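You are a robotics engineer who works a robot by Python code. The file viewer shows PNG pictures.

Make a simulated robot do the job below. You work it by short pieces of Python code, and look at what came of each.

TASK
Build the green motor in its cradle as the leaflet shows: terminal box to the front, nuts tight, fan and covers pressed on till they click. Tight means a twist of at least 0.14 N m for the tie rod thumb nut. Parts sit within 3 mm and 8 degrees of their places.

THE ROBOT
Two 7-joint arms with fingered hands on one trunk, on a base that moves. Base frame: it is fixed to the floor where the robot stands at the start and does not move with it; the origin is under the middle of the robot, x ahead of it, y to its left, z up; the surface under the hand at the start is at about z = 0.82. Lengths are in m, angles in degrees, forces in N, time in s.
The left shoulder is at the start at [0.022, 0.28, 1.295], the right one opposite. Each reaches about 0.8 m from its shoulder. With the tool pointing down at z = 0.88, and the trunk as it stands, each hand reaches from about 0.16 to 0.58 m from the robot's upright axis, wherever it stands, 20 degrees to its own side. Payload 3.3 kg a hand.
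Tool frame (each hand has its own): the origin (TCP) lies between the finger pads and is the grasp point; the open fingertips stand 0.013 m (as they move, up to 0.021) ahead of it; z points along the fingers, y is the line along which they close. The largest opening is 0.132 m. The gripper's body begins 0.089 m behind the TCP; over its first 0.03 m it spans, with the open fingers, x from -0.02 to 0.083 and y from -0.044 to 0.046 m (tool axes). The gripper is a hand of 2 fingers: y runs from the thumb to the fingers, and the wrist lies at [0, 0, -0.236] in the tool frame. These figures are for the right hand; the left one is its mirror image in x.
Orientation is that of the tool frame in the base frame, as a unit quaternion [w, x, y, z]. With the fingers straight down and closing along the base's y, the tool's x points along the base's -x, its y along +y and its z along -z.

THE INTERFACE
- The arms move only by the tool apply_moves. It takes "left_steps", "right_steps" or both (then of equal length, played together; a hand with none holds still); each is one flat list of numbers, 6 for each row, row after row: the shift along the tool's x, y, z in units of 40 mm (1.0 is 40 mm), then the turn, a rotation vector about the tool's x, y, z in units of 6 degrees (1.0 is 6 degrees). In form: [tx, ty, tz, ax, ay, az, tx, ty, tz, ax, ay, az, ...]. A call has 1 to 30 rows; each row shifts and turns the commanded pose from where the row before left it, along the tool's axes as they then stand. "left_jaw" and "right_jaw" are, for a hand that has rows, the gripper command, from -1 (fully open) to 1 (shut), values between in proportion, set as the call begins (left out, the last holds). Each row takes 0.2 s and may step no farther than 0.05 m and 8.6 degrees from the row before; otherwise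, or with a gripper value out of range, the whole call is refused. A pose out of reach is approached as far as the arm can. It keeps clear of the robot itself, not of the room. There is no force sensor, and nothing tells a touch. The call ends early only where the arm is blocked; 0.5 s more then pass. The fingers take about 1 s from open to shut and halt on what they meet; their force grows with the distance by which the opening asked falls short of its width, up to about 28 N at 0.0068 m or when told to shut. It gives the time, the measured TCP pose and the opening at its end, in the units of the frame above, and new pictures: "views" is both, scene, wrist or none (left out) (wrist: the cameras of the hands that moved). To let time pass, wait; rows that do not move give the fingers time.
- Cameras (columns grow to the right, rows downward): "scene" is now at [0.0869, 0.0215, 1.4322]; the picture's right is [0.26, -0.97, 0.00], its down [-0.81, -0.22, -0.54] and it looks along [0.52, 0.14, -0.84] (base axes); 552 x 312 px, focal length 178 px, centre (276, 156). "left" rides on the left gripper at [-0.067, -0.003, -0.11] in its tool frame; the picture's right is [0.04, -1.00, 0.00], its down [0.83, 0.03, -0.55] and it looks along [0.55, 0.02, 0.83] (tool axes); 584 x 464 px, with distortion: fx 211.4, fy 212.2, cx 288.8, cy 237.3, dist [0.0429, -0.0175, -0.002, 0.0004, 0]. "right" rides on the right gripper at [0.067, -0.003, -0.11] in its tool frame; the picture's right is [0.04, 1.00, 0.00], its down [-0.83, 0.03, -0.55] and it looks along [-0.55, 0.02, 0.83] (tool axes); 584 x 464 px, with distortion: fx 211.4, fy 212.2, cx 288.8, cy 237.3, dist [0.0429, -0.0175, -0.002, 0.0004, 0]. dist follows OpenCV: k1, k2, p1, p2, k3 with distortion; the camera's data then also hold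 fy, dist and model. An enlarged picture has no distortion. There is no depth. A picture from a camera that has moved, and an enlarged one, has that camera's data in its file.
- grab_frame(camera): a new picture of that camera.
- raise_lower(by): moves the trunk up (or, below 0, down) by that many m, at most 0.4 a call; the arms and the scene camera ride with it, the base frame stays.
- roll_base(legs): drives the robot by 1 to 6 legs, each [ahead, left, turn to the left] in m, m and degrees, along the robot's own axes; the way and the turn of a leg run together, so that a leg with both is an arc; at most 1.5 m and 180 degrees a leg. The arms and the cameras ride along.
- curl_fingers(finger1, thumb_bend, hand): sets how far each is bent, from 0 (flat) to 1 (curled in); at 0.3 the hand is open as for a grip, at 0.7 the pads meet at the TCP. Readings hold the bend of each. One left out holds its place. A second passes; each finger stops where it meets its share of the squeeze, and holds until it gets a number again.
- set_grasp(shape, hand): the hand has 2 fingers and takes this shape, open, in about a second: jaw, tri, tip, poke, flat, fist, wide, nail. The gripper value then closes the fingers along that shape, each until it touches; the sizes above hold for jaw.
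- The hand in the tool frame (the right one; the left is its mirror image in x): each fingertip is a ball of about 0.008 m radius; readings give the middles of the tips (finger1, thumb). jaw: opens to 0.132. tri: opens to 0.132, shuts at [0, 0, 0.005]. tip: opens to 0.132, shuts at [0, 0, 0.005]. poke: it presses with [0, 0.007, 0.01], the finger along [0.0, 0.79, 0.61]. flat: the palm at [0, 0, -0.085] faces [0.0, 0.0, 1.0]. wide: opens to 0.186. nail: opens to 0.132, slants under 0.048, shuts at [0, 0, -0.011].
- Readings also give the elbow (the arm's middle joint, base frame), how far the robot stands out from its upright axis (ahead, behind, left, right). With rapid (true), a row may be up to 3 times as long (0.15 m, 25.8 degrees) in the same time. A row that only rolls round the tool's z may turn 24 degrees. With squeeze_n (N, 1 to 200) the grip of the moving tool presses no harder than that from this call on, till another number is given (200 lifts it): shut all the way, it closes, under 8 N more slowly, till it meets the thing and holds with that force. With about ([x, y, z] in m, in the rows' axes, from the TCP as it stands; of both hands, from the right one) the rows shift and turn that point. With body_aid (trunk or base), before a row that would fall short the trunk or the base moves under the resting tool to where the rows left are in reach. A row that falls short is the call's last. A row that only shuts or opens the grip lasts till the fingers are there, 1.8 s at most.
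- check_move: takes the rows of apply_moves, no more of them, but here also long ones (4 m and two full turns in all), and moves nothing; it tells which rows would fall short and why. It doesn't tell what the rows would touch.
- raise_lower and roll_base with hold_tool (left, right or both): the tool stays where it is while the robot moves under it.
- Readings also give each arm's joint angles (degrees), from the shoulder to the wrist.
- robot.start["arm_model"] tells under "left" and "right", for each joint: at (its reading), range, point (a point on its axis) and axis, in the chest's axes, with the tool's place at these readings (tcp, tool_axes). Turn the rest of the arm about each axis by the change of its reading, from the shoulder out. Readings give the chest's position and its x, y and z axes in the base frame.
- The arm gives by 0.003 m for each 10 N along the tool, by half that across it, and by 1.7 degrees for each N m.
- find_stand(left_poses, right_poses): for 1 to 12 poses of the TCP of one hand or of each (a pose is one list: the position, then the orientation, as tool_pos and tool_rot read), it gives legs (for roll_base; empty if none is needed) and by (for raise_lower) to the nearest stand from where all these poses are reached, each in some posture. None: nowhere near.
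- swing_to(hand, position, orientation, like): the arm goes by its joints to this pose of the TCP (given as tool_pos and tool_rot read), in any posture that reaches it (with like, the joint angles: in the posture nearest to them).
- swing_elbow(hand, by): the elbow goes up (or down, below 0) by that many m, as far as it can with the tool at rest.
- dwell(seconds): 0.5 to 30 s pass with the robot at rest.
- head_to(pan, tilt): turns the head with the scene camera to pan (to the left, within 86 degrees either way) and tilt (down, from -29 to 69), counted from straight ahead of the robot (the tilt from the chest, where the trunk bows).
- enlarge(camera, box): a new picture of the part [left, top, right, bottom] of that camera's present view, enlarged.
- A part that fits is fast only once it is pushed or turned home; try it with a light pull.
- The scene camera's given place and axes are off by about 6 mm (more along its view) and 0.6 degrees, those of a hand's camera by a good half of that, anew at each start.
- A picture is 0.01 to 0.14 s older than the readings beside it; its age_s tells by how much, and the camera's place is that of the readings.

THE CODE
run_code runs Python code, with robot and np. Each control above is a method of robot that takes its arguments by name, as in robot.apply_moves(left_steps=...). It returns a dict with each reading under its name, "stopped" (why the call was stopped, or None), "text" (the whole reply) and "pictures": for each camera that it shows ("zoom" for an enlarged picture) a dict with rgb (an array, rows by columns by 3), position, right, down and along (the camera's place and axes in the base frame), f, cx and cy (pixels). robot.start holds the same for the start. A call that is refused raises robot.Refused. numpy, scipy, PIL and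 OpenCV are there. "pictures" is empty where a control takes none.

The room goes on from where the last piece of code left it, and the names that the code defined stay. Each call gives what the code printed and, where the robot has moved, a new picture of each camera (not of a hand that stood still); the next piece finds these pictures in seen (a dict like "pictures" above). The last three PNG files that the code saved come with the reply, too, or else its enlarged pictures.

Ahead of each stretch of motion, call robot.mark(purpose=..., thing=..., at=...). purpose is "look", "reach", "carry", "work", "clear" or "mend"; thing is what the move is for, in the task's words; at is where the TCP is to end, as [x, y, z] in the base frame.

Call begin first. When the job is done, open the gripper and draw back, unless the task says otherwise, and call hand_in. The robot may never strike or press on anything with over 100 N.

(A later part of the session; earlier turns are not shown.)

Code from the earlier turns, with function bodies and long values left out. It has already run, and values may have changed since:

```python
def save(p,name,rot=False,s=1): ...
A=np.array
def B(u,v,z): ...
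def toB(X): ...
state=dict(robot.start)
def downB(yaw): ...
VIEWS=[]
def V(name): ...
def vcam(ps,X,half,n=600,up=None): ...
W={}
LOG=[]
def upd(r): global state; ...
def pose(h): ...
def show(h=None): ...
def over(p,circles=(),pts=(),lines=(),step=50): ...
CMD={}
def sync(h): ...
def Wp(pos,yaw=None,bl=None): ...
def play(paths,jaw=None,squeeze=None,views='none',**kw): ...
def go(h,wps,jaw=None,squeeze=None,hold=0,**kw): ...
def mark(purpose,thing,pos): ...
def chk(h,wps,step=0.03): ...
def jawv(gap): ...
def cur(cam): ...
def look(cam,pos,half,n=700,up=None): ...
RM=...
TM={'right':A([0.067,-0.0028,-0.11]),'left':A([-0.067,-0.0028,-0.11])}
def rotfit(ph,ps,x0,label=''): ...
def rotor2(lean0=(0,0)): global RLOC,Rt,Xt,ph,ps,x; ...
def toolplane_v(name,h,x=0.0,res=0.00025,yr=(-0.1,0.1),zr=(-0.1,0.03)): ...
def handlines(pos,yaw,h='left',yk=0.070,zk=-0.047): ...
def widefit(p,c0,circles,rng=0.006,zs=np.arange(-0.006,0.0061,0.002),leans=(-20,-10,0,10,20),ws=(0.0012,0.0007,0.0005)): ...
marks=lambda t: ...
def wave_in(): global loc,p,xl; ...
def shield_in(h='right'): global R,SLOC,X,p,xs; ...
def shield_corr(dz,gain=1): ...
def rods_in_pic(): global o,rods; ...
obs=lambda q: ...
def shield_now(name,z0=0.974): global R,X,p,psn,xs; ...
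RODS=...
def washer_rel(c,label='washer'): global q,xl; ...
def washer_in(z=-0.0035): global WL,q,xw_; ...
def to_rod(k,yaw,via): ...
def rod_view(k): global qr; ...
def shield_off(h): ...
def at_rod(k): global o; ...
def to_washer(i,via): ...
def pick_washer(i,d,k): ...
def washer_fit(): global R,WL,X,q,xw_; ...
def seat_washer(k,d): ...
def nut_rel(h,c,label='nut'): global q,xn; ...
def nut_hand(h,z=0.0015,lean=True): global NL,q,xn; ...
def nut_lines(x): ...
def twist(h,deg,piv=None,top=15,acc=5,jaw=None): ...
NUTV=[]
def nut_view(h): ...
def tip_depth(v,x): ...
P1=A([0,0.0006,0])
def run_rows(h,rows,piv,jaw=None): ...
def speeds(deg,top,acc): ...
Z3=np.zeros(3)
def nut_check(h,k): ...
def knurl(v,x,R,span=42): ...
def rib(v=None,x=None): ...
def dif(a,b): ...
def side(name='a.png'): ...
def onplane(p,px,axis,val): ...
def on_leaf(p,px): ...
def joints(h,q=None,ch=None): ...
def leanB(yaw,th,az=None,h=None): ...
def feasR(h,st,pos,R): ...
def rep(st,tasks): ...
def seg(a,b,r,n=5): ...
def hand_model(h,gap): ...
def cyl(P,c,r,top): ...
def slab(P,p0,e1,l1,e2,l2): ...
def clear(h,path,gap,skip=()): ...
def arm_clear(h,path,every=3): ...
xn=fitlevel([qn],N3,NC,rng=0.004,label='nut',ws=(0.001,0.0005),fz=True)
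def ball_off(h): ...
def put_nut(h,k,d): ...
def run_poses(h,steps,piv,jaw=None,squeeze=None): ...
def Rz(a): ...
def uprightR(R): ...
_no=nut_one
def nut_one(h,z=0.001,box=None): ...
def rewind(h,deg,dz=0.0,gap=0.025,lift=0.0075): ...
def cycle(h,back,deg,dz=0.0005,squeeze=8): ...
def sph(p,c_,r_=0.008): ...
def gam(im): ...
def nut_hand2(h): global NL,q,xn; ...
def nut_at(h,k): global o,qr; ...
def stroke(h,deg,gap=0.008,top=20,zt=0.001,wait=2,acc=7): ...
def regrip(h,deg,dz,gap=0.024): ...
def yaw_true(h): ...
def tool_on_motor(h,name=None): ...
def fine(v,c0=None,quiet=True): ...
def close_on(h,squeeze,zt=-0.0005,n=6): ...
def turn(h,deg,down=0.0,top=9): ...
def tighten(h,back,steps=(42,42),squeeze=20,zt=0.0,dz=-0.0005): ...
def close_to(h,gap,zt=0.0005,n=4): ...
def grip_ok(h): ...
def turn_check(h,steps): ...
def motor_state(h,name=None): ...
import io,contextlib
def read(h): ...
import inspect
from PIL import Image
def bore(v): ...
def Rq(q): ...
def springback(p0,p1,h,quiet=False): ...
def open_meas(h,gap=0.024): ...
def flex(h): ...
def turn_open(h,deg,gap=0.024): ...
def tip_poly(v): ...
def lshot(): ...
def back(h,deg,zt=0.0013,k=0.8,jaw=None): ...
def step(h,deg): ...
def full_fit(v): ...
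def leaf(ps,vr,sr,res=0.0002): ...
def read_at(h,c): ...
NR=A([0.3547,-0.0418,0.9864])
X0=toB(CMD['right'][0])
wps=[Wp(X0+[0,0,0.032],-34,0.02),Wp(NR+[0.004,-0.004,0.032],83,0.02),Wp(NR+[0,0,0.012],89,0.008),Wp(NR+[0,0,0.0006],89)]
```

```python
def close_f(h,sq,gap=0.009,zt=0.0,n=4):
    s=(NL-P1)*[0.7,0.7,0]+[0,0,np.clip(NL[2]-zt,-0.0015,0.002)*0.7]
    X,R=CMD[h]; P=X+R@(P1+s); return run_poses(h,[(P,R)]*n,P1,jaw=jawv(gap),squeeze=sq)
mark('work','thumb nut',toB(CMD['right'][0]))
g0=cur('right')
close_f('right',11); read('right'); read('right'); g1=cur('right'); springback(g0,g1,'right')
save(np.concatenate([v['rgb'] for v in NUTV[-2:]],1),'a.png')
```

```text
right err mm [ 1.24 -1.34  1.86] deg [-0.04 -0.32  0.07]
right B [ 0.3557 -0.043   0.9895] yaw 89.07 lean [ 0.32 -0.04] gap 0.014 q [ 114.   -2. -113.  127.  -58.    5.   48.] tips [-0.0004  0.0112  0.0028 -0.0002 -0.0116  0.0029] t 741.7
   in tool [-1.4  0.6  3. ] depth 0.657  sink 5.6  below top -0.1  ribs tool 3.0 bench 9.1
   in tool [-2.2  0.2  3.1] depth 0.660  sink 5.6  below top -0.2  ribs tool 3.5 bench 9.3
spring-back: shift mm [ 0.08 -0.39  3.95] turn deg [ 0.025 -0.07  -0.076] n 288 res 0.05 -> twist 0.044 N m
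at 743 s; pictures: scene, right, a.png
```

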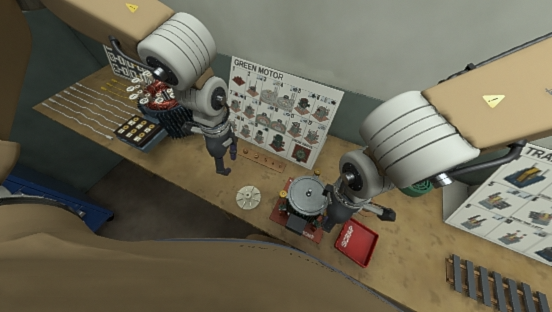

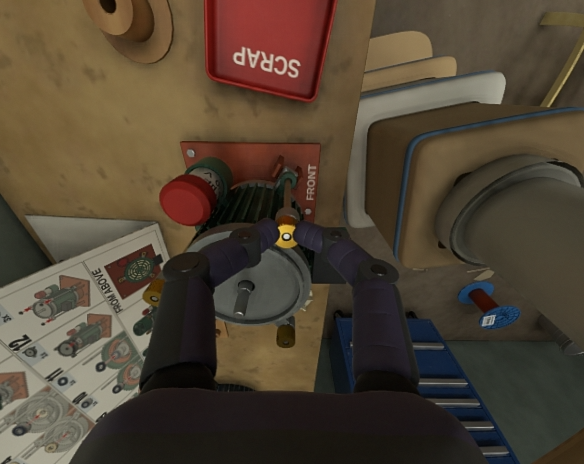

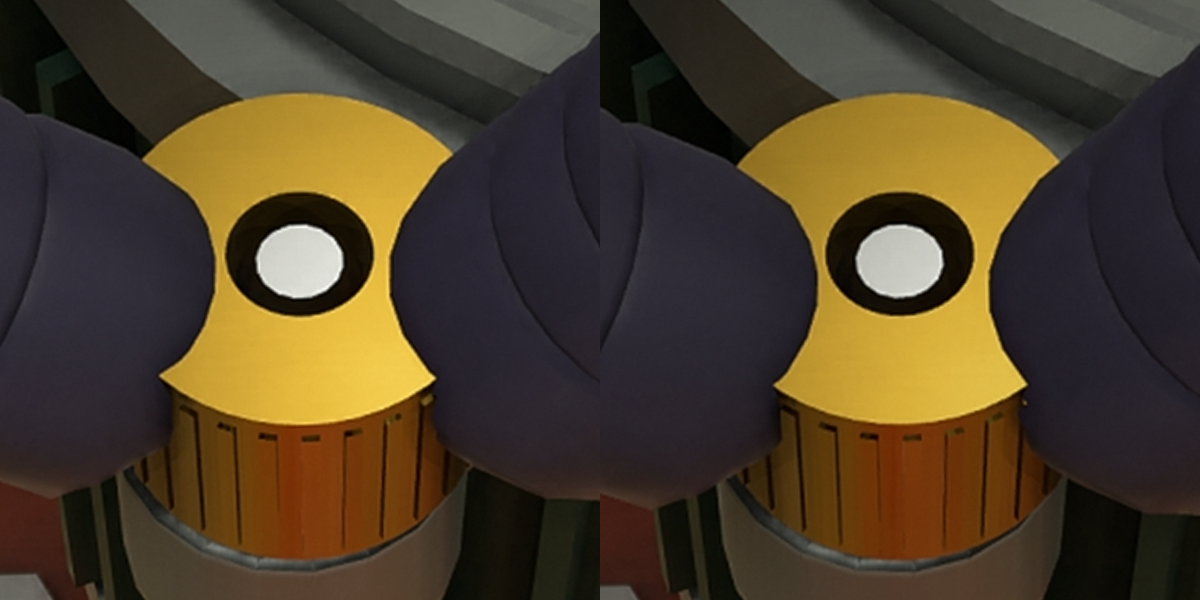

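```python
h='left'; last=None
for e in LOG:
    if e.get(h+'_shape')!='nail': continue
    t=A(e[h+'_fingertips']); X=toB(e[h+'_tool_pos']); R=Rq(e[h+'_tool_rot'])
    if last is not None and np.allclose(X,last,atol=5e-4): continue
    last=X; print('%6.1f'%e['t'],np.round(X,4),'lean %.0f'%np.degrees(np.arccos(-R[2,2])),'read %.1f tips %.1f z %.1f  ball above bench %.1f'%(e[h+'_finger_gap']*1e3,(t[0,1]-t[1,1])*1e3-16,t[:,2].mean()*1e3,(X[2]+(R@t.mean(0))[2]-0.818)*1e3),e[h+'_bend'])
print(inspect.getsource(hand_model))
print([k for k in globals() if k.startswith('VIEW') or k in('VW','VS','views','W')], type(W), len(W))
print(list(W.keys())[:200] if isinstance(W,dict) else '')
```

```text
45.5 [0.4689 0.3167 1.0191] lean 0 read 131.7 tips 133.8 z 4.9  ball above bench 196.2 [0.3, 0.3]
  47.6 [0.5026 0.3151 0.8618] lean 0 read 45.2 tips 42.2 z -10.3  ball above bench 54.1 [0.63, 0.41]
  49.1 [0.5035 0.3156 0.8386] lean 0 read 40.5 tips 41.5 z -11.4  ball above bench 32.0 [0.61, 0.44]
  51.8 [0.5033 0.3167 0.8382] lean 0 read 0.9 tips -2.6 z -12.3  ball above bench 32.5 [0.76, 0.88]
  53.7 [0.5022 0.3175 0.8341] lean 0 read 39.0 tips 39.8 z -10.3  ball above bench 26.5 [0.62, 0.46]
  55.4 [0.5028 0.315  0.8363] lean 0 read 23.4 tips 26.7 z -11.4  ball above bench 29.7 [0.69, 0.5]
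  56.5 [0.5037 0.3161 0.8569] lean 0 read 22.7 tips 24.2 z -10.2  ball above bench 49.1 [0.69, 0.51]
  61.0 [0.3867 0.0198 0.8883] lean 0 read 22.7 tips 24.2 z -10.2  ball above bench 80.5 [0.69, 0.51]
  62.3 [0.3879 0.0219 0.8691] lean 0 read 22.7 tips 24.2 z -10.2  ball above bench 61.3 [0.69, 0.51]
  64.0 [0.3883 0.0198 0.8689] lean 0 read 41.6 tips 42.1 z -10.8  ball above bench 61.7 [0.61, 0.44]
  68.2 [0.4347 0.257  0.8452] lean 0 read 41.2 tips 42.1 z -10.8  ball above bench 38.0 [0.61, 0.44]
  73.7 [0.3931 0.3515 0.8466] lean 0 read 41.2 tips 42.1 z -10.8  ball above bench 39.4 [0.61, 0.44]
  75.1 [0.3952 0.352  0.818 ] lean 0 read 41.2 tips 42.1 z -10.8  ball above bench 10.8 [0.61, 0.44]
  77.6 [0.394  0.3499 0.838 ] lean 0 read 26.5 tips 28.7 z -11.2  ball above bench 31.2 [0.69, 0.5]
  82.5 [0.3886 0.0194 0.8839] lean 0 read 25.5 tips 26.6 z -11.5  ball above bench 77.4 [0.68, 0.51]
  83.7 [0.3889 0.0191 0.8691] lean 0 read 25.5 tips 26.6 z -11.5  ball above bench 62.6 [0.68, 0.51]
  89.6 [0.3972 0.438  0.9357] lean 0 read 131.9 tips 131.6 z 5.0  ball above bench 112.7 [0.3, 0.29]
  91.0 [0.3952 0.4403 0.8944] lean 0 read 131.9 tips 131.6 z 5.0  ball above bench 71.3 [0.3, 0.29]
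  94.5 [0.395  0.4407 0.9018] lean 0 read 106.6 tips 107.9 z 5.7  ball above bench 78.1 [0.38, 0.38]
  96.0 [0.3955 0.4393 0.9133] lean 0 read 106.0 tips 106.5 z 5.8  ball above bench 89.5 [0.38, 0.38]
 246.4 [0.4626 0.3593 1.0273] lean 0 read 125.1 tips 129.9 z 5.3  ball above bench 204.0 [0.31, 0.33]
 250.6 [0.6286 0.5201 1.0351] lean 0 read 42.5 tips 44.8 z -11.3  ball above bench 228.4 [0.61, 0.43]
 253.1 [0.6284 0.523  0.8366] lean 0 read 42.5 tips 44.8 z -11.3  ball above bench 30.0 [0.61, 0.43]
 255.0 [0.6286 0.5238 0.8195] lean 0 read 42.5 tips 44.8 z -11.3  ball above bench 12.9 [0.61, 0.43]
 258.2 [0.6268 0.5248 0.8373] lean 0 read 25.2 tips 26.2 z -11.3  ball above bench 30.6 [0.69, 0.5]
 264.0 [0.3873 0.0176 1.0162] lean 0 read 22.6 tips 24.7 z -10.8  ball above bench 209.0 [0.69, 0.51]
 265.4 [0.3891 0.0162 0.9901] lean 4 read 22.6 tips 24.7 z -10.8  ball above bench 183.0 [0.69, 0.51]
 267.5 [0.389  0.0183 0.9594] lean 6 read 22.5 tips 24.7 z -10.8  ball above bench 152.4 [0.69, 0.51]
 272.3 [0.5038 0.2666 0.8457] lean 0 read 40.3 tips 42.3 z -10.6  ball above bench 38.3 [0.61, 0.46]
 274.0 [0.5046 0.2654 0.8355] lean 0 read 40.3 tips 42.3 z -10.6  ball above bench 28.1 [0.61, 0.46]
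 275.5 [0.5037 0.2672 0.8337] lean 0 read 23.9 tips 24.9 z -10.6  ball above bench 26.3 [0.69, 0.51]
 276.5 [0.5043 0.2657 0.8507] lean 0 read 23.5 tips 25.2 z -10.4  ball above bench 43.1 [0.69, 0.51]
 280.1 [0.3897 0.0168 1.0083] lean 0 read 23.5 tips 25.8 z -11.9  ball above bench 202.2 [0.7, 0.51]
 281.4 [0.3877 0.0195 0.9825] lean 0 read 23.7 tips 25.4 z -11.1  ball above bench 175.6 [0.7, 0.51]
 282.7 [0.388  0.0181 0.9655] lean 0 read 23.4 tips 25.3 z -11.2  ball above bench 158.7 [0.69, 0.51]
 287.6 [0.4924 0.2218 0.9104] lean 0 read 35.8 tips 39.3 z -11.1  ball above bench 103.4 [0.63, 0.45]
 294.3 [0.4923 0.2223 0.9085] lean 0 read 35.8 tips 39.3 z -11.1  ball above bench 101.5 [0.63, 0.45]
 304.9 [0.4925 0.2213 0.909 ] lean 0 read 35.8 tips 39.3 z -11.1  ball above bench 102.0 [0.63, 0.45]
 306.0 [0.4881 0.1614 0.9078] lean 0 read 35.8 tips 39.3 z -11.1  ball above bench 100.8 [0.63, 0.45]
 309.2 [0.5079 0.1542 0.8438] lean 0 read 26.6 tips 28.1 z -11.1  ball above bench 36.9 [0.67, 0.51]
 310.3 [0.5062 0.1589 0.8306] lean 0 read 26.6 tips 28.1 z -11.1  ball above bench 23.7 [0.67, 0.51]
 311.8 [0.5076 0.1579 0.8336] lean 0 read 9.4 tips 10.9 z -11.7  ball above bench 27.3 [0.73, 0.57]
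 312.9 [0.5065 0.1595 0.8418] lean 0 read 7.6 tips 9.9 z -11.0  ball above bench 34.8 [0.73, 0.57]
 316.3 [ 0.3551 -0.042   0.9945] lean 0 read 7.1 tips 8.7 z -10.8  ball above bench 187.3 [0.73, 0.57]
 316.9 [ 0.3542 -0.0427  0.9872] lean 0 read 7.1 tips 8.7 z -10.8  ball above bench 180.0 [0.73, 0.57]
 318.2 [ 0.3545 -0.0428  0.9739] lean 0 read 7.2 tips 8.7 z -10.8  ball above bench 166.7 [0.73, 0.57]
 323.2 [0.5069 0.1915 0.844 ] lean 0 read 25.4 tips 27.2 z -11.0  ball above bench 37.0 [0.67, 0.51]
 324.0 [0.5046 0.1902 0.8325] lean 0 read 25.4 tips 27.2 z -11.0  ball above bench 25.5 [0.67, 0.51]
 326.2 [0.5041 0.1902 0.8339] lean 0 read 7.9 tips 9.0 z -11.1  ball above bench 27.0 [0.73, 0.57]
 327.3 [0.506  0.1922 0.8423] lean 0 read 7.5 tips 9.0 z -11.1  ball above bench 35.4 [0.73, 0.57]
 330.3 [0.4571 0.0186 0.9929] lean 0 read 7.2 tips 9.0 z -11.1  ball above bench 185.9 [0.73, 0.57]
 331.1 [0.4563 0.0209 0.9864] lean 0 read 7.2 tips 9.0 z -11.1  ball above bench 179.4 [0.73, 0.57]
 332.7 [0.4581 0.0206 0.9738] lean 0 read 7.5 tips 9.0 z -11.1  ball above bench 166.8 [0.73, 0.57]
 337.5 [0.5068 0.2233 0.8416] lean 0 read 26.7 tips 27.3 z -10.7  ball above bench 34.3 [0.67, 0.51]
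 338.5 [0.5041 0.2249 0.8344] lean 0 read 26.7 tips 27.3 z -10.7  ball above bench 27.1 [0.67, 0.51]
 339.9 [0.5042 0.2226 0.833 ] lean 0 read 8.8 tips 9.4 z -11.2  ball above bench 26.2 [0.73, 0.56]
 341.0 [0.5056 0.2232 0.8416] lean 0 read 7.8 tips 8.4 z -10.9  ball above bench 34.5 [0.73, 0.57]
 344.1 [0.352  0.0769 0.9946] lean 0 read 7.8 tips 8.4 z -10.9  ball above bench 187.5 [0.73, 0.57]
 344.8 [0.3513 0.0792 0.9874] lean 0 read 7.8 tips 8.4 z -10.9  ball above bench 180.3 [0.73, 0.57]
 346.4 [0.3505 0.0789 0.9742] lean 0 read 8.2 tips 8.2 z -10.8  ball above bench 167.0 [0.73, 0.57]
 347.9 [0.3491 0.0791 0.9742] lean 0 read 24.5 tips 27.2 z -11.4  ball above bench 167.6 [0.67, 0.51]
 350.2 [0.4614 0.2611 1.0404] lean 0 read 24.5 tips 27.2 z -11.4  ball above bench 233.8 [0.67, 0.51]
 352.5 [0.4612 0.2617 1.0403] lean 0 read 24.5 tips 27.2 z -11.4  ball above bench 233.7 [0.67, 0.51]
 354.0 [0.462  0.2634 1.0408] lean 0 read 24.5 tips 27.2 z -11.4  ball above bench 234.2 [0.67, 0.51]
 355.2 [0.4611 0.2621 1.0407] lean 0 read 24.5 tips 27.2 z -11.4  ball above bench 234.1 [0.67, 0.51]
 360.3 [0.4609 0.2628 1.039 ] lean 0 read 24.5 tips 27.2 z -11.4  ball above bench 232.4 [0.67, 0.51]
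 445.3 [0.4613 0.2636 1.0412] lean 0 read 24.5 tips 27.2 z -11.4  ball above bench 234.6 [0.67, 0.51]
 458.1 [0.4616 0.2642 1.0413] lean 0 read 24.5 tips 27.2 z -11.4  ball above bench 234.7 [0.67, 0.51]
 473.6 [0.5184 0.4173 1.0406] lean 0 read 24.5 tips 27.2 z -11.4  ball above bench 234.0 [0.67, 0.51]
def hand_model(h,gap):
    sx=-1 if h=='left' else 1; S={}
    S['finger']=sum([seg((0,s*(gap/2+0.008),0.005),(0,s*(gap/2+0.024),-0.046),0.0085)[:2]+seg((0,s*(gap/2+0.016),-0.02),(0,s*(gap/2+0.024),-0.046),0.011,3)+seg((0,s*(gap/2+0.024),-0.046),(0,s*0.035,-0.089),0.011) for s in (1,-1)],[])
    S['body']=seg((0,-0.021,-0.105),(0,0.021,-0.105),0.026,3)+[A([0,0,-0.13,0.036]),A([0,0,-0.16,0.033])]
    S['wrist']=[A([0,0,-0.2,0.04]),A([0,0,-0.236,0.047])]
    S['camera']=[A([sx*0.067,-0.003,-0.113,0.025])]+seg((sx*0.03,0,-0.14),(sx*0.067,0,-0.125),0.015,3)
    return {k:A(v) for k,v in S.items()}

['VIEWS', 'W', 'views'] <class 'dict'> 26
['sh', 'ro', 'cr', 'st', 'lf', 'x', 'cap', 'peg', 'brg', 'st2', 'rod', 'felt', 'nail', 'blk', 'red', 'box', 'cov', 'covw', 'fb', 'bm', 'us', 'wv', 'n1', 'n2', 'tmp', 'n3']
at 743 s; pictures: none, as the robot has not moved
```

```python
NUTP=[]
for a_ in (7,49):
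    if step('right',a_) is None: break
show('right')
save(np.concatenate([v['rgb'] for v in NUTV[-3:]],1),'a.png')
```

```text
in tool [-2.1  0.2  3.1] depth 0.656  sink 5.6  below top -0.2  ribs tool 3.5 bench 9.3
   in tool [ 1.4  2.3 -4.2] depth -1.350  sink 9.2  below top 5.8  ribs tool 10.5 bench 10.6
>>> turn 7: slip mod 12 7.0 (stuck would be 7.0) t 747.0 z 0.9898 stopped None
GRIP NOT OK
right B [ 0.354  -0.0522  0.9898] yaw 81.91 lean [ 0.22 -0.54] gap 0.0123 q [ 113.   -2. -113.  127.  -58.    5.   55.] tips [ 0.      0.0071  0.0024  0.0005 -0.0084  0.0009] t 747.0
at 747 s; pictures: scene, right, a.png
```

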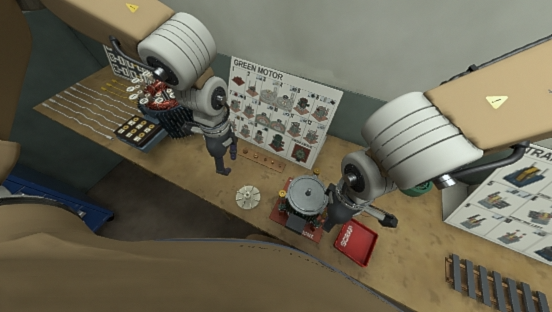

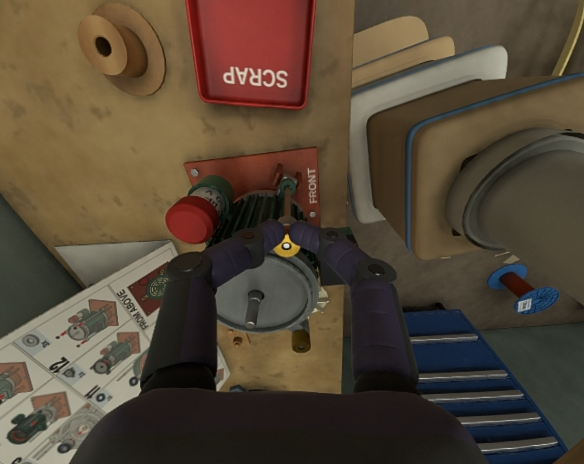

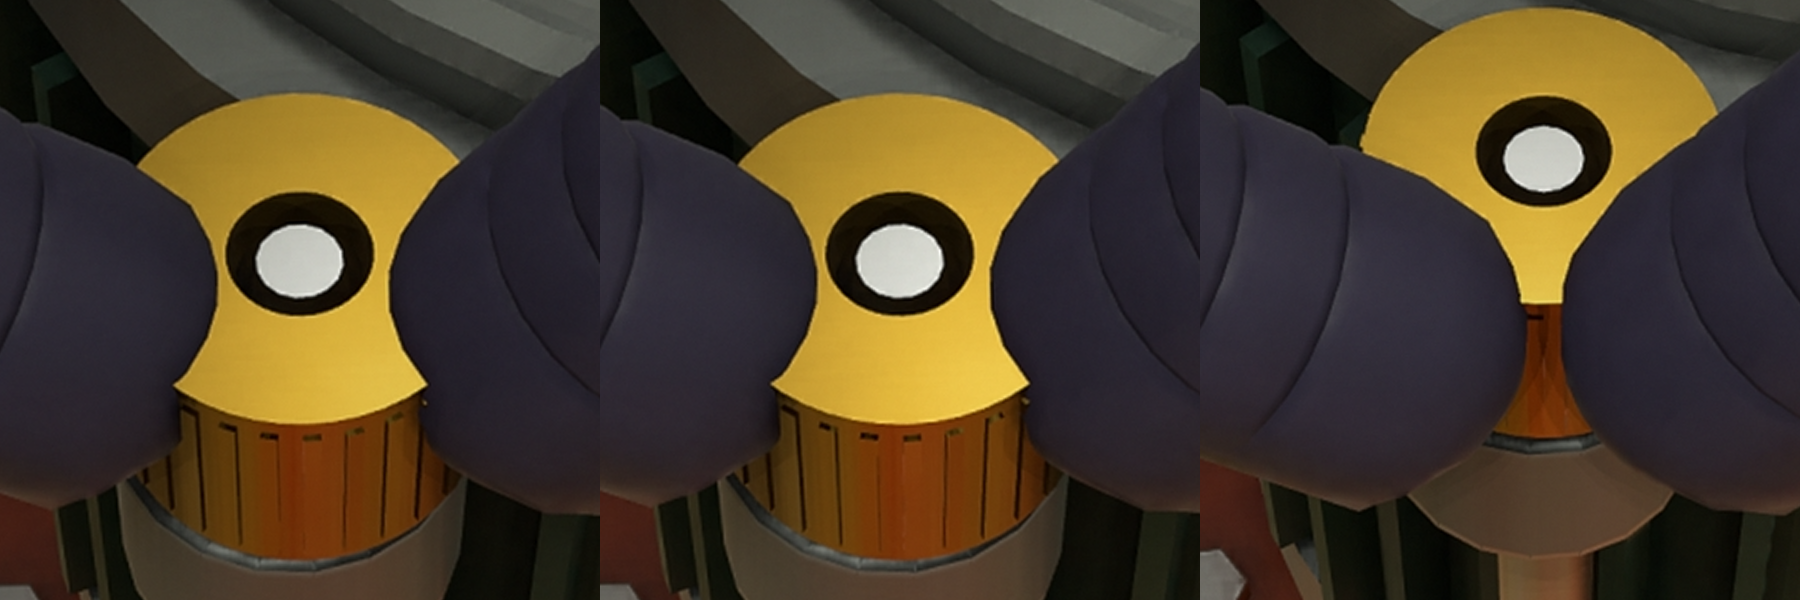

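```python
mark('mend','thumb nut',NR+[0,0,0.002])
print(toB(CMD['right'][0]), LOG[-1]['chest position'], LOG[-3]['chest position'])
run_rows('right',[(Z3,0)],P1,jaw=jawv(0.026)); print(state['text'][:300]); print(state['chest position']); sync('right')
d=read_at('right',NR)
n=motor_state('left')
save(over(NUTV[-1]),'a.png')
```

```text
[ 0.3545 -0.0417  0.9876] [0.1102, 0.0177, 1.2953] [0.1118, 0.0227, 1.296]
right err mm [ 0.65  0.02 -2.24] deg [ 0.19 -0.29 -0.01]
right B [ 0.3551 -0.0417  0.9854] yaw 81.99 lean [0.29 0.19] gap 0.0252 q [ 113.   -2. -113.  127.  -58.    4.   55.] tips [-0.0002  0.0216  0.0049 -0.0004 -0.0213  0.0043] t 748.1
t: 748.1
left_tool_pos: [0.2866, 0.3362, 1.0004]
left_tool_rot: [0.0, 0.866, -0.501, 0.001]
left_finger_gap: 0.0271
left_shape: jaw
left_bend: [0.62, 0.61]
left_fingertips: [[-0.0004, 0.0215, 0.0047], [-0.0001, -0.0222, 0.0048]]
left_joint angles: [117.2, 24.7, -122.8, 128.4, -59.1, 6.5, 12.3]
left_
[0.1105, 0.0228, 1.2953]
depth 0.657 ribs bench 11.4
locate l60 feat 1561 pts 652 nz(B mm) [0.21 0.48 0.38] [-0.01  0.12  0.  ] sd [0.18 0.13 0.17 0.02 0.04 0.01]
nut L c [0.3535 0.0785 0.9859] lean,yaw [-0.  0. -0.] med 0.07 inl 0.97 n 186
nut B c [0.46   0.0188 0.9853] lean,yaw [-0.  0. -0.] med 0.06 inl 0.99 n 166
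shield c [0.3892 0.0189 0.972 ] lean,yaw [ 0.22  0.03 -0.  ] med 0.06 inl 0.95 n 248
{'L': array([ 0.9,  0.2, -0.1]), 'B': array([ 1. , -2.1, -0.6])} shield [-0.3  0.1  0.1]
at 748 s; pictures: scene, right, a.png
```

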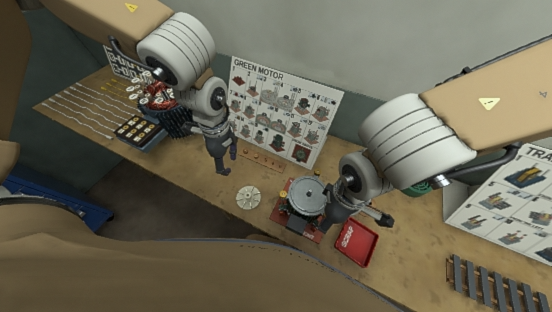

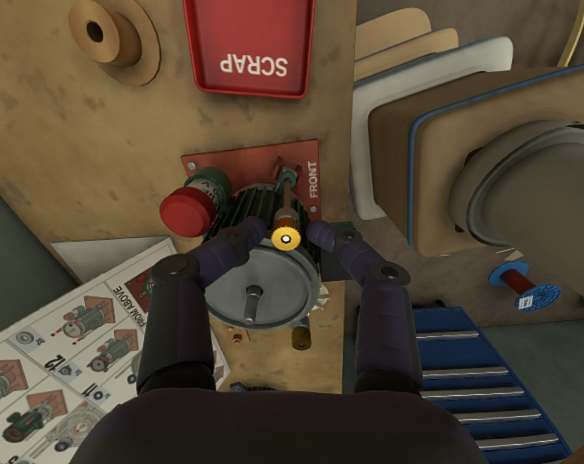

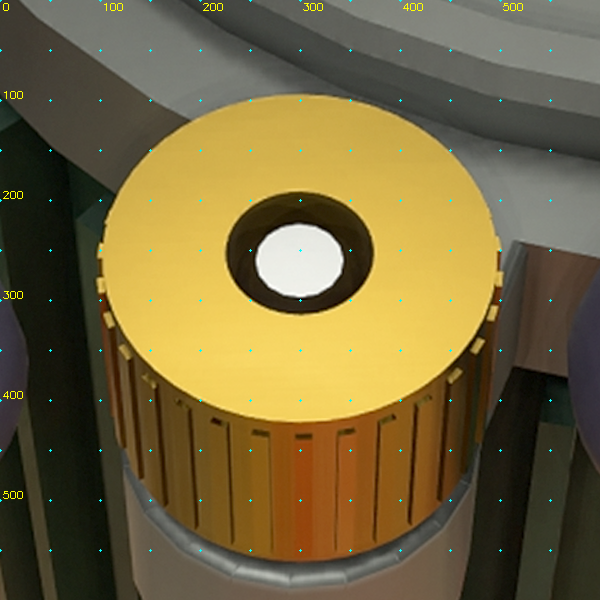

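```python
print(type(VIEWS),len(VIEWS))
ks=list(VIEWS.keys()) if isinstance(VIEWS,dict) else range(len(VIEWS))
for k in ks:
    v=VIEWS[k]
    if v['cam']=='left': print(k,v.get('name'),np.round(toB(v['pos']),3),end=' | ')
print(VIEWS[list(ks)[-1]].keys()); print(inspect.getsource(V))
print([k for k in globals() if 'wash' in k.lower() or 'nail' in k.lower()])
```

```text
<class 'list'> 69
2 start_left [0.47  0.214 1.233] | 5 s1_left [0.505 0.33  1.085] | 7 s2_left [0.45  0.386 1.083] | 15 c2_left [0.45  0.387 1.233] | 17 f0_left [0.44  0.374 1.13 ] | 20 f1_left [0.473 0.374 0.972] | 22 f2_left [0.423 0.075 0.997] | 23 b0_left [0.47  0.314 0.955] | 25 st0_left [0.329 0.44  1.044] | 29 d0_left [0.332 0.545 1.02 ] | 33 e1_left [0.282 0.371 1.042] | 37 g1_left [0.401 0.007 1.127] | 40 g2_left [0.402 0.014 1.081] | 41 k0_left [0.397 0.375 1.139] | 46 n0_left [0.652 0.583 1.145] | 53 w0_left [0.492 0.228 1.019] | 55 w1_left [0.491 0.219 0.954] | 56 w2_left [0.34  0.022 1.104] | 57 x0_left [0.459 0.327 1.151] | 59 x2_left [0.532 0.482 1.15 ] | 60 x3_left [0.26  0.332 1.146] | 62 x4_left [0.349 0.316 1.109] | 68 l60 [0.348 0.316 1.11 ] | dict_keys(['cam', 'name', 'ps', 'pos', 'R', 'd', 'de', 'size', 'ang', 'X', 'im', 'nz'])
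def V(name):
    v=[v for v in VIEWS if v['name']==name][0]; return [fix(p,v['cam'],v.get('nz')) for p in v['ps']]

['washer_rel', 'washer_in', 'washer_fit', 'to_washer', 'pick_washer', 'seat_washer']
at 748 s; pictures: none, as the robot has not moved
```

```python
ims=[]
for nm in ['w1_left','w2_left','x0_left']:
    v=[v for v in VIEWS if v['name']==nm][0]; ps=V(nm)
    R=v['R']@RM['left'].T; X=v['pos']-R@TM['left']
    ims.append(vcam(ps,X+R@A([0,0,-0.012]),0.04,700,up=R@A([1,0,-1.]))['rgb'])
save(np.concatenate(ims,1),'a.png')
```

```text
at 748 s; pictures: none, as the robot has not moved
```

View a.png

```text
The path a.png is not an absolute path, it should start with `/`. Maybe you meant /a.png?
```

```python
import os; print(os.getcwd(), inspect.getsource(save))
Image.fromarray(np.concatenate(ims,1)).save('c.png')
```

```text
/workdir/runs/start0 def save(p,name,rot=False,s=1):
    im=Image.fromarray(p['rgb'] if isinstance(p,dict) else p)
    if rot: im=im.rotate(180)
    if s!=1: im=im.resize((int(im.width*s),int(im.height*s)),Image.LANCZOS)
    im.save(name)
at 748 s; pictures: none, as the robot has not moved
```

View /workdir/runs/start0/c.png

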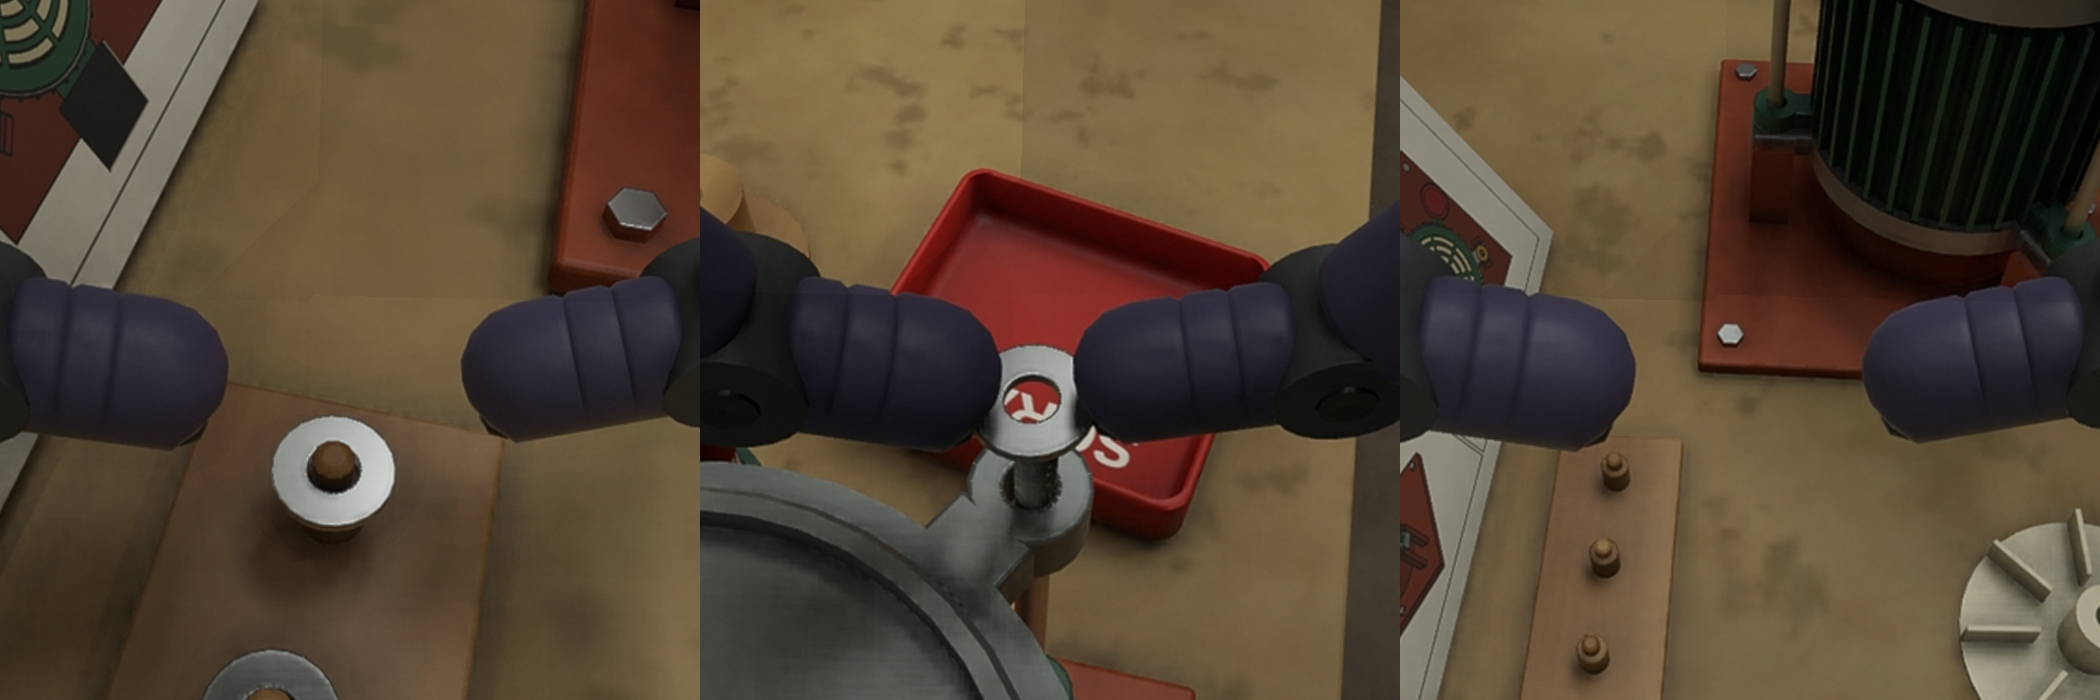

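```python
X,R=CMD['right']; PR=X+B(*d); print('nut top',toB(PR))
mark('mend','thumb nut',toB(PR)+[0,0,-0.002])
go('right',[(PR+[0,0,0.022],downB(98))],wmax=8.4)
upd(robot.set_grasp(shape='nail',hand='right')); show('right')
path=[(PR+[0,0,0.022],downB(y_)) for y_ in (101,105,109,112,114)]+[(PR+[0,0,z_],downB(115)) for z_ in (0.018,0.009,0.002,-0.001)]
play({'right':path},jaw={'right':jawv(0.028)})
d=nut_rel('right',toB(PR))
X,R=pose('right'); v=look('right',toB(X+R@A([0,0,-0.008])),0.04,800,up=R@A([-1,0,-1.])); save(over(v),'a.png')
```

```text
nut top [ 0.3555 -0.04    0.9857]
right err mm [-0.61 -1.51  1.43] deg [-0.23  0.26  0.26]
right B [ 0.3549 -0.0415  1.0091] yaw 98.26 lean [-0.26 -0.23] gap 0.0252 q [ 117.   -1. -111.  127.  -57.    9.   39.] tips [-0.0002  0.0216  0.0049 -0.0004 -0.0213  0.0043] t 749.4
right B [ 0.3561 -0.0408  1.0088] yaw 98.20 lean [-0.42 -0.22] gap 0.1268 q [ 117.   -1. -111.  127.  -57.    9.   39.] tips [-0.0002  0.0735  0.0062  0.0011 -0.0732  0.0047] t 750.3
right err mm [ 0.09 -1.6   0.43] deg [-0.25  0.06 -0.21]
right B [ 0.3556 -0.0416  0.9851] yaw 114.79 lean [-0.06 -0.25] gap 0.0296 q [ 114.   -3. -114.  126.  -56.    5.   22.] tips [ 0.0004  0.0225 -0.0112  0.0003 -0.023  -0.0109] t 752.6
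nut c [ 0.355  -0.0418  0.9866] lean,yaw [ 0. -0.  0.] med 0.01 inl 0.99 n 229
   nut top - TCP [0.0002 0.0001 0.0017] tool [-0.     -0.0002 -0.0017] tips [[0.0004, 0.0225, -0.0112], [0.0003, -0.023, -0.0109]]
at 753 s; pictures: scene, right, a.png
```

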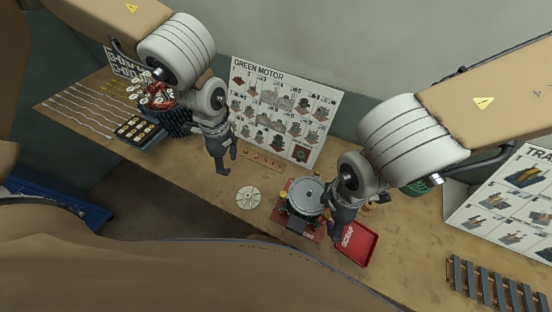

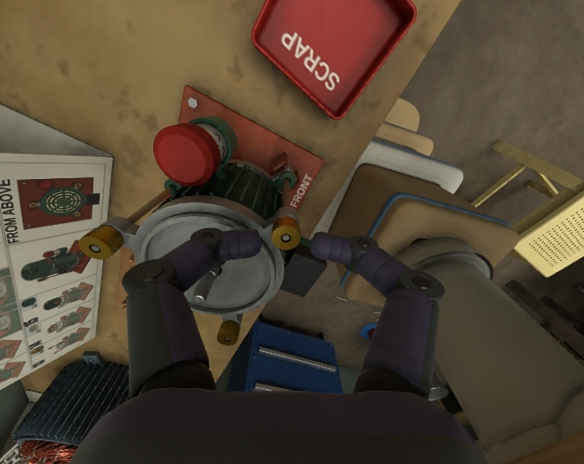

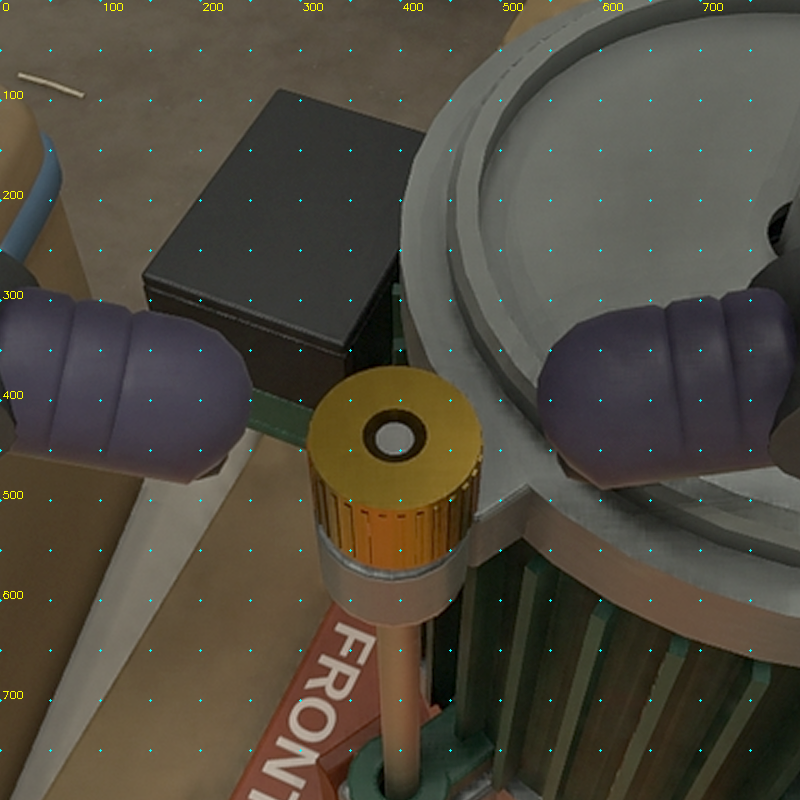

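```python
ZN=-0.0145
def readN(h):
    box=[252,214,326,276] if h=='right' else [250,206,324,268]
    with contextlib.redirect_stdout(io.StringIO()):
        _no(h,ZN,box); dep_,lat,xb=fine(NUTV[-1],xn[:3]); t=A(state[h+'_fingertips']); an,g=knurl(NUTV[-1],xb,None); ph=rib(NUTV[-1],xb)
    print('   in tool',np.round(NL*1e3,1),'depth %.3f  sink %.1f  below top %.1f  ribs tool %.1f bench %.1f  read %.1f'%(dep_,17-(t[0,1]-t[1,1])*500,(t[:,2].mean()-NL[2])*1e3,ph,(ph+an.mean())%12,state[h+'_finger_gap']*1e3)); return ph
X,R=CMD['right']; tgt=X+B(*d)+[0,0,ZN]
mark('reach','thumb nut',toB(tgt))
path=[(X+(tgt-X)*A([1,1,0.1]),downB(108)),(X+(tgt-X)*A([1,1,0.4]),downB(101)),(X+(tgt-X)*A([1,1,0.8]),downB(98)),(tgt,downB(98))]
play({'right':path},jaw={'right':jawv(0.025)}); readN('right')
X,R=pose('right'); v=look('right',toB(X+R@A([0,0,-0.008])),0.04,800,up=R@A([-1,0,-1.])); save(over(v),'a.png')
```

```text
right err mm [-0.47 -0.14  0.11] deg [-0.24  0.1   0.26]
right B [ 0.3551 -0.0401  0.972 ] yaw 98.26 lean [-0.09 -0.24] gap 0.0254 q [ 112.   -4. -116.  125.  -56.    3.   38.] tips [ 0.0004  0.02   -0.0116  0.0001 -0.022  -0.0109] t 753.8
   in tool [  0.5  -0.6 -13.8] depth 0.647  sink -4.0  below top 2.5  ribs tool 8.4 bench 11.3  read 25.4
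at 754 s; pictures: scene, right, a.png
```

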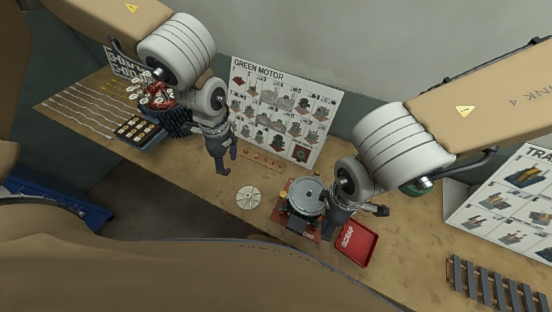

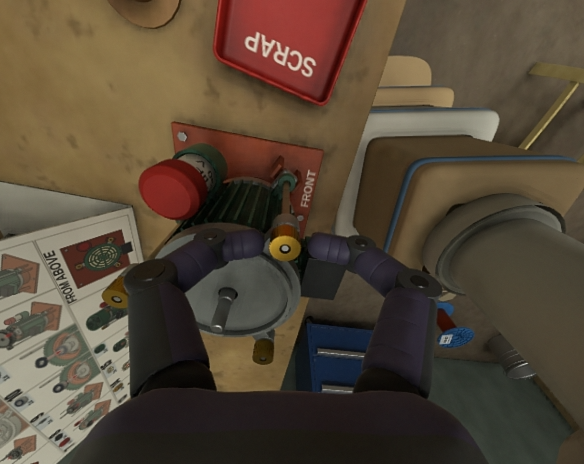

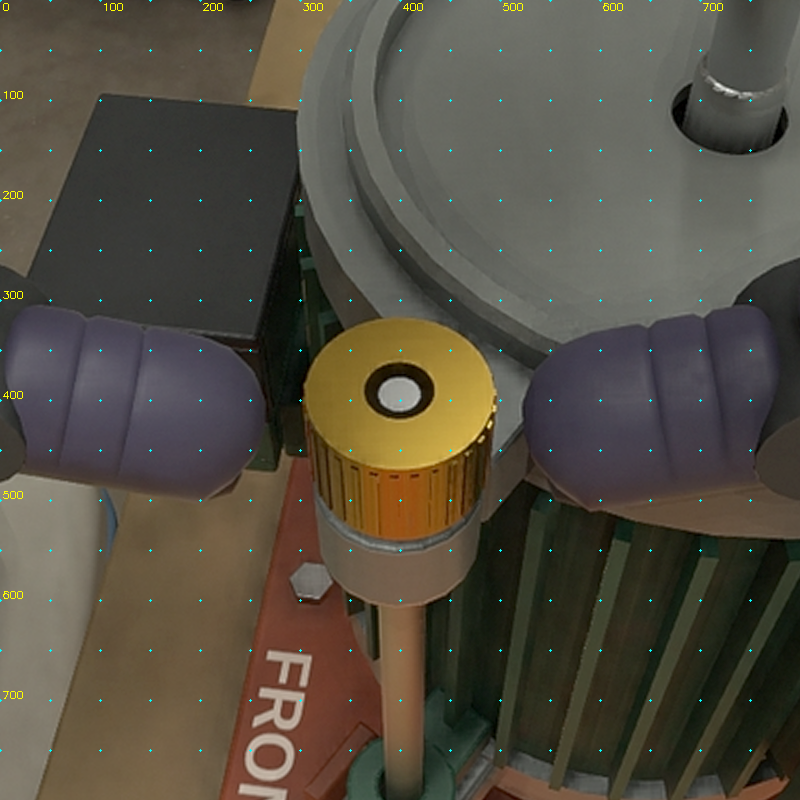

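```python
PN=A([0,-0.0005,0.])
def strokeN(h,deg,sq,gap=0.007,top=18,acc=9,wait=3,zt=-0.0148,k=0.8):
    s=(NL-PN)*[k,k,0]+[0,0,np.clip(NL[2]-zt,-0.002,0.002)*k]
    X,R=CMD[h]; P=X+R@(PN+s); steps=[(P,R)]*wait
    for a_ in speeds(deg,top,acc): steps.append((P,steps[-1][1]@Rz(a_)))
    return run_poses(h,steps,PN,jaw=jawv(gap),squeeze=sq)
mark('work','thumb nut',toB(CMD['right'][0]))
strokeN('right',74,14); readN('right'); print(state['right_fingertips'])
X,R=pose('right'); save(NUTV[-1],'a.png')
```

```text
right err mm [ 0.04 -2.17  0.31] deg [-0.34 -0.03  0.25]
right B [ 0.3561 -0.042   0.9714] yaw 24.25 lean [ 0.03 -0.34] gap 0.0083 q [ 108.   -2. -112.  124.  -62.    2.  111.] tips [ 0.0003  0.0111 -0.0121 -0.0004 -0.0131 -0.0134] t 756.8
   in tool [  1.5   0.6 -14.9] depth 0.591  sink 4.9  below top 2.2  ribs tool 7.6 bench 9.0  read 8.3
[[0.0003, 0.0111, -0.0121], [-0.0004, -0.0131, -0.0134]]
at 757 s; pictures: scene, right, a.png
```

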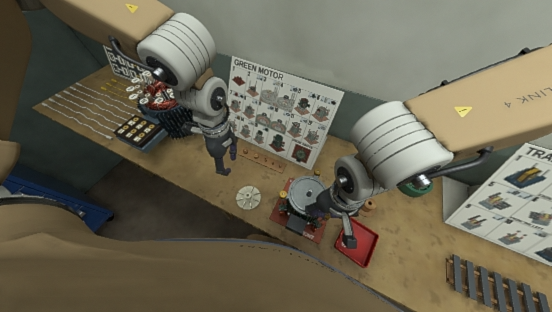

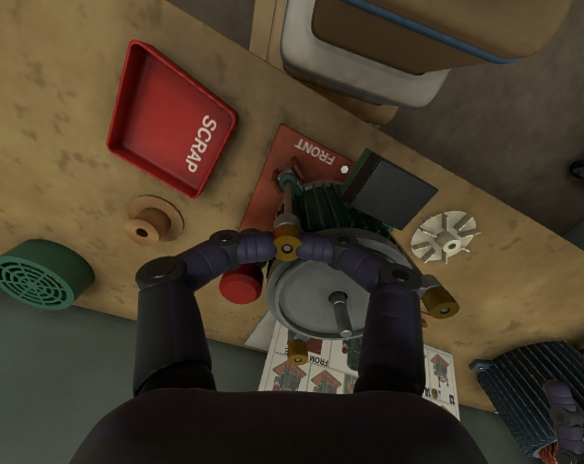

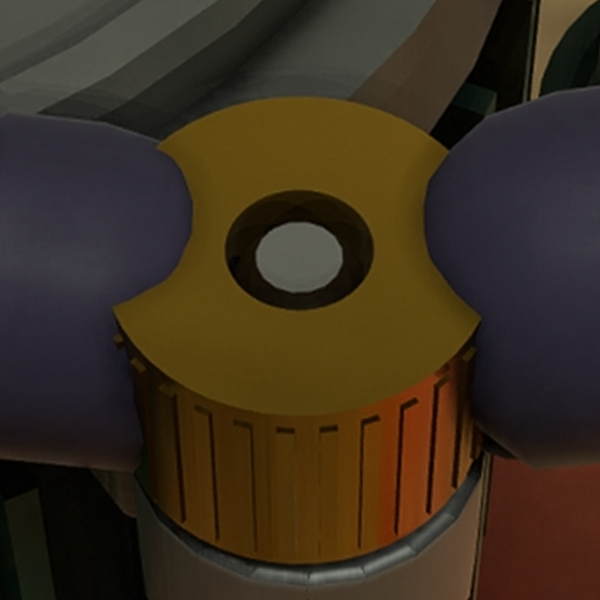

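```python
def backN(h,deg,gap=0.024,k=0.0):
    rows=[(Z3,0),(Z3,-4)]+[(Z3,-a_) for a_ in speeds(deg-4,22,12)]
    return run_rows(h,rows,PN,jaw=jawv(gap))
backN('right',75); readN('right'); save(NUTV[-1],'a.png')
```

```text
right err mm [ 0.76 -0.81  0.31] deg [-0.23  0.26  0.18]
right B [ 0.3565 -0.0412  0.9714] yaw 99.18 lean [-0.25 -0.23] gap 0.0229 q [ 112.   -4. -116.  125.  -56.    3.   36.] tips [ 0.0003  0.0198 -0.0105  0.0002 -0.0202 -0.0117] t 761.5
   in tool [  0.6   1.5 -14.7] depth 0.625  sink -3.0  below top 3.6  ribs tool 4.6 bench 10.3  read 22.9
at 761 s; pictures: scene, right, a.png
```

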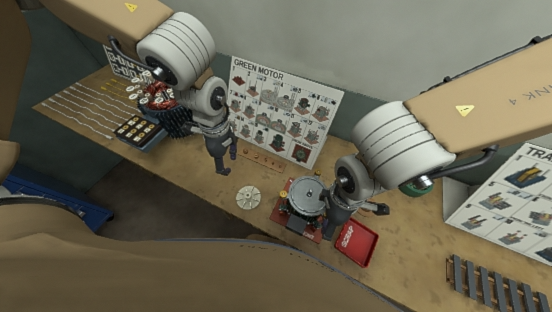

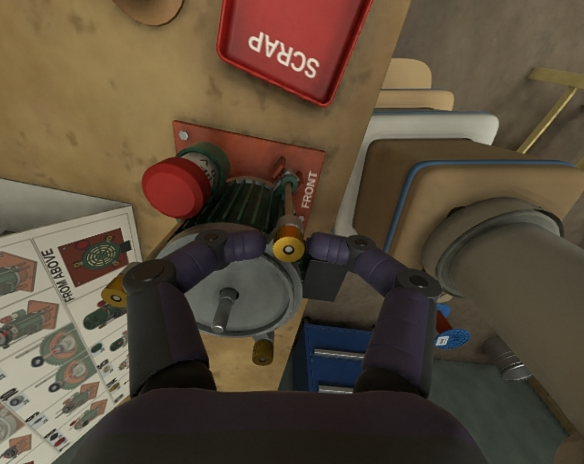

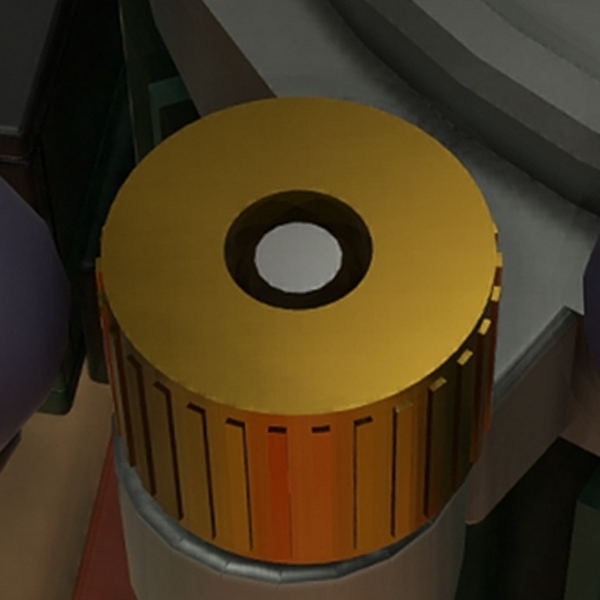

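```python
strokeN('right',78,20,top=23,acc=12,gap=0.005); readN('right'); print(state['right_fingertips'])
backN('right',78); readN('right')
save(np.concatenate([v['rgb'] for v in NUTV[-2:]],1),'a.png')
```

```text
right err mm [ 2.32  0.64 -1.93] deg [-0.11 -0.01  0.93]
right B [ 0.3568 -0.0399  0.9691] yaw 21.93 lean [ 0.01 -0.11] gap 0.0047 q [ 108.   -2. -112.  124.  -62.    2.  113.] tips [ 0.      0.0083 -0.0116 -0.0006 -0.0112 -0.0126] t 763.5
   in tool [  3.7  -1.1 -14.9] depth 0.420  sink 7.2  below top 2.8  ribs tool 11.6 bench 9.4  read 4.7
[[0.0, 0.0083, -0.0116], [-0.0006, -0.0112, -0.0126]]
right err mm [-0.88 -0.36  0.97] deg [-0.32  0.18  0.18]
right B [ 0.3533 -0.0414  0.972 ] yaw 99.18 lean [-0.18 -0.32] gap 0.0219 q [ 111.   -4. -116.  125.  -57.    2.   37.] tips [-0.0005  0.0198 -0.0107  0.0006 -0.0197 -0.0107] t 766.7
   in tool [  0.8  -0.7 -14.8] depth 0.495  sink -2.8  below top 4.1  ribs tool 6.9 bench 10.9  read 21.9
at 767 s; pictures: scene, a.png
```

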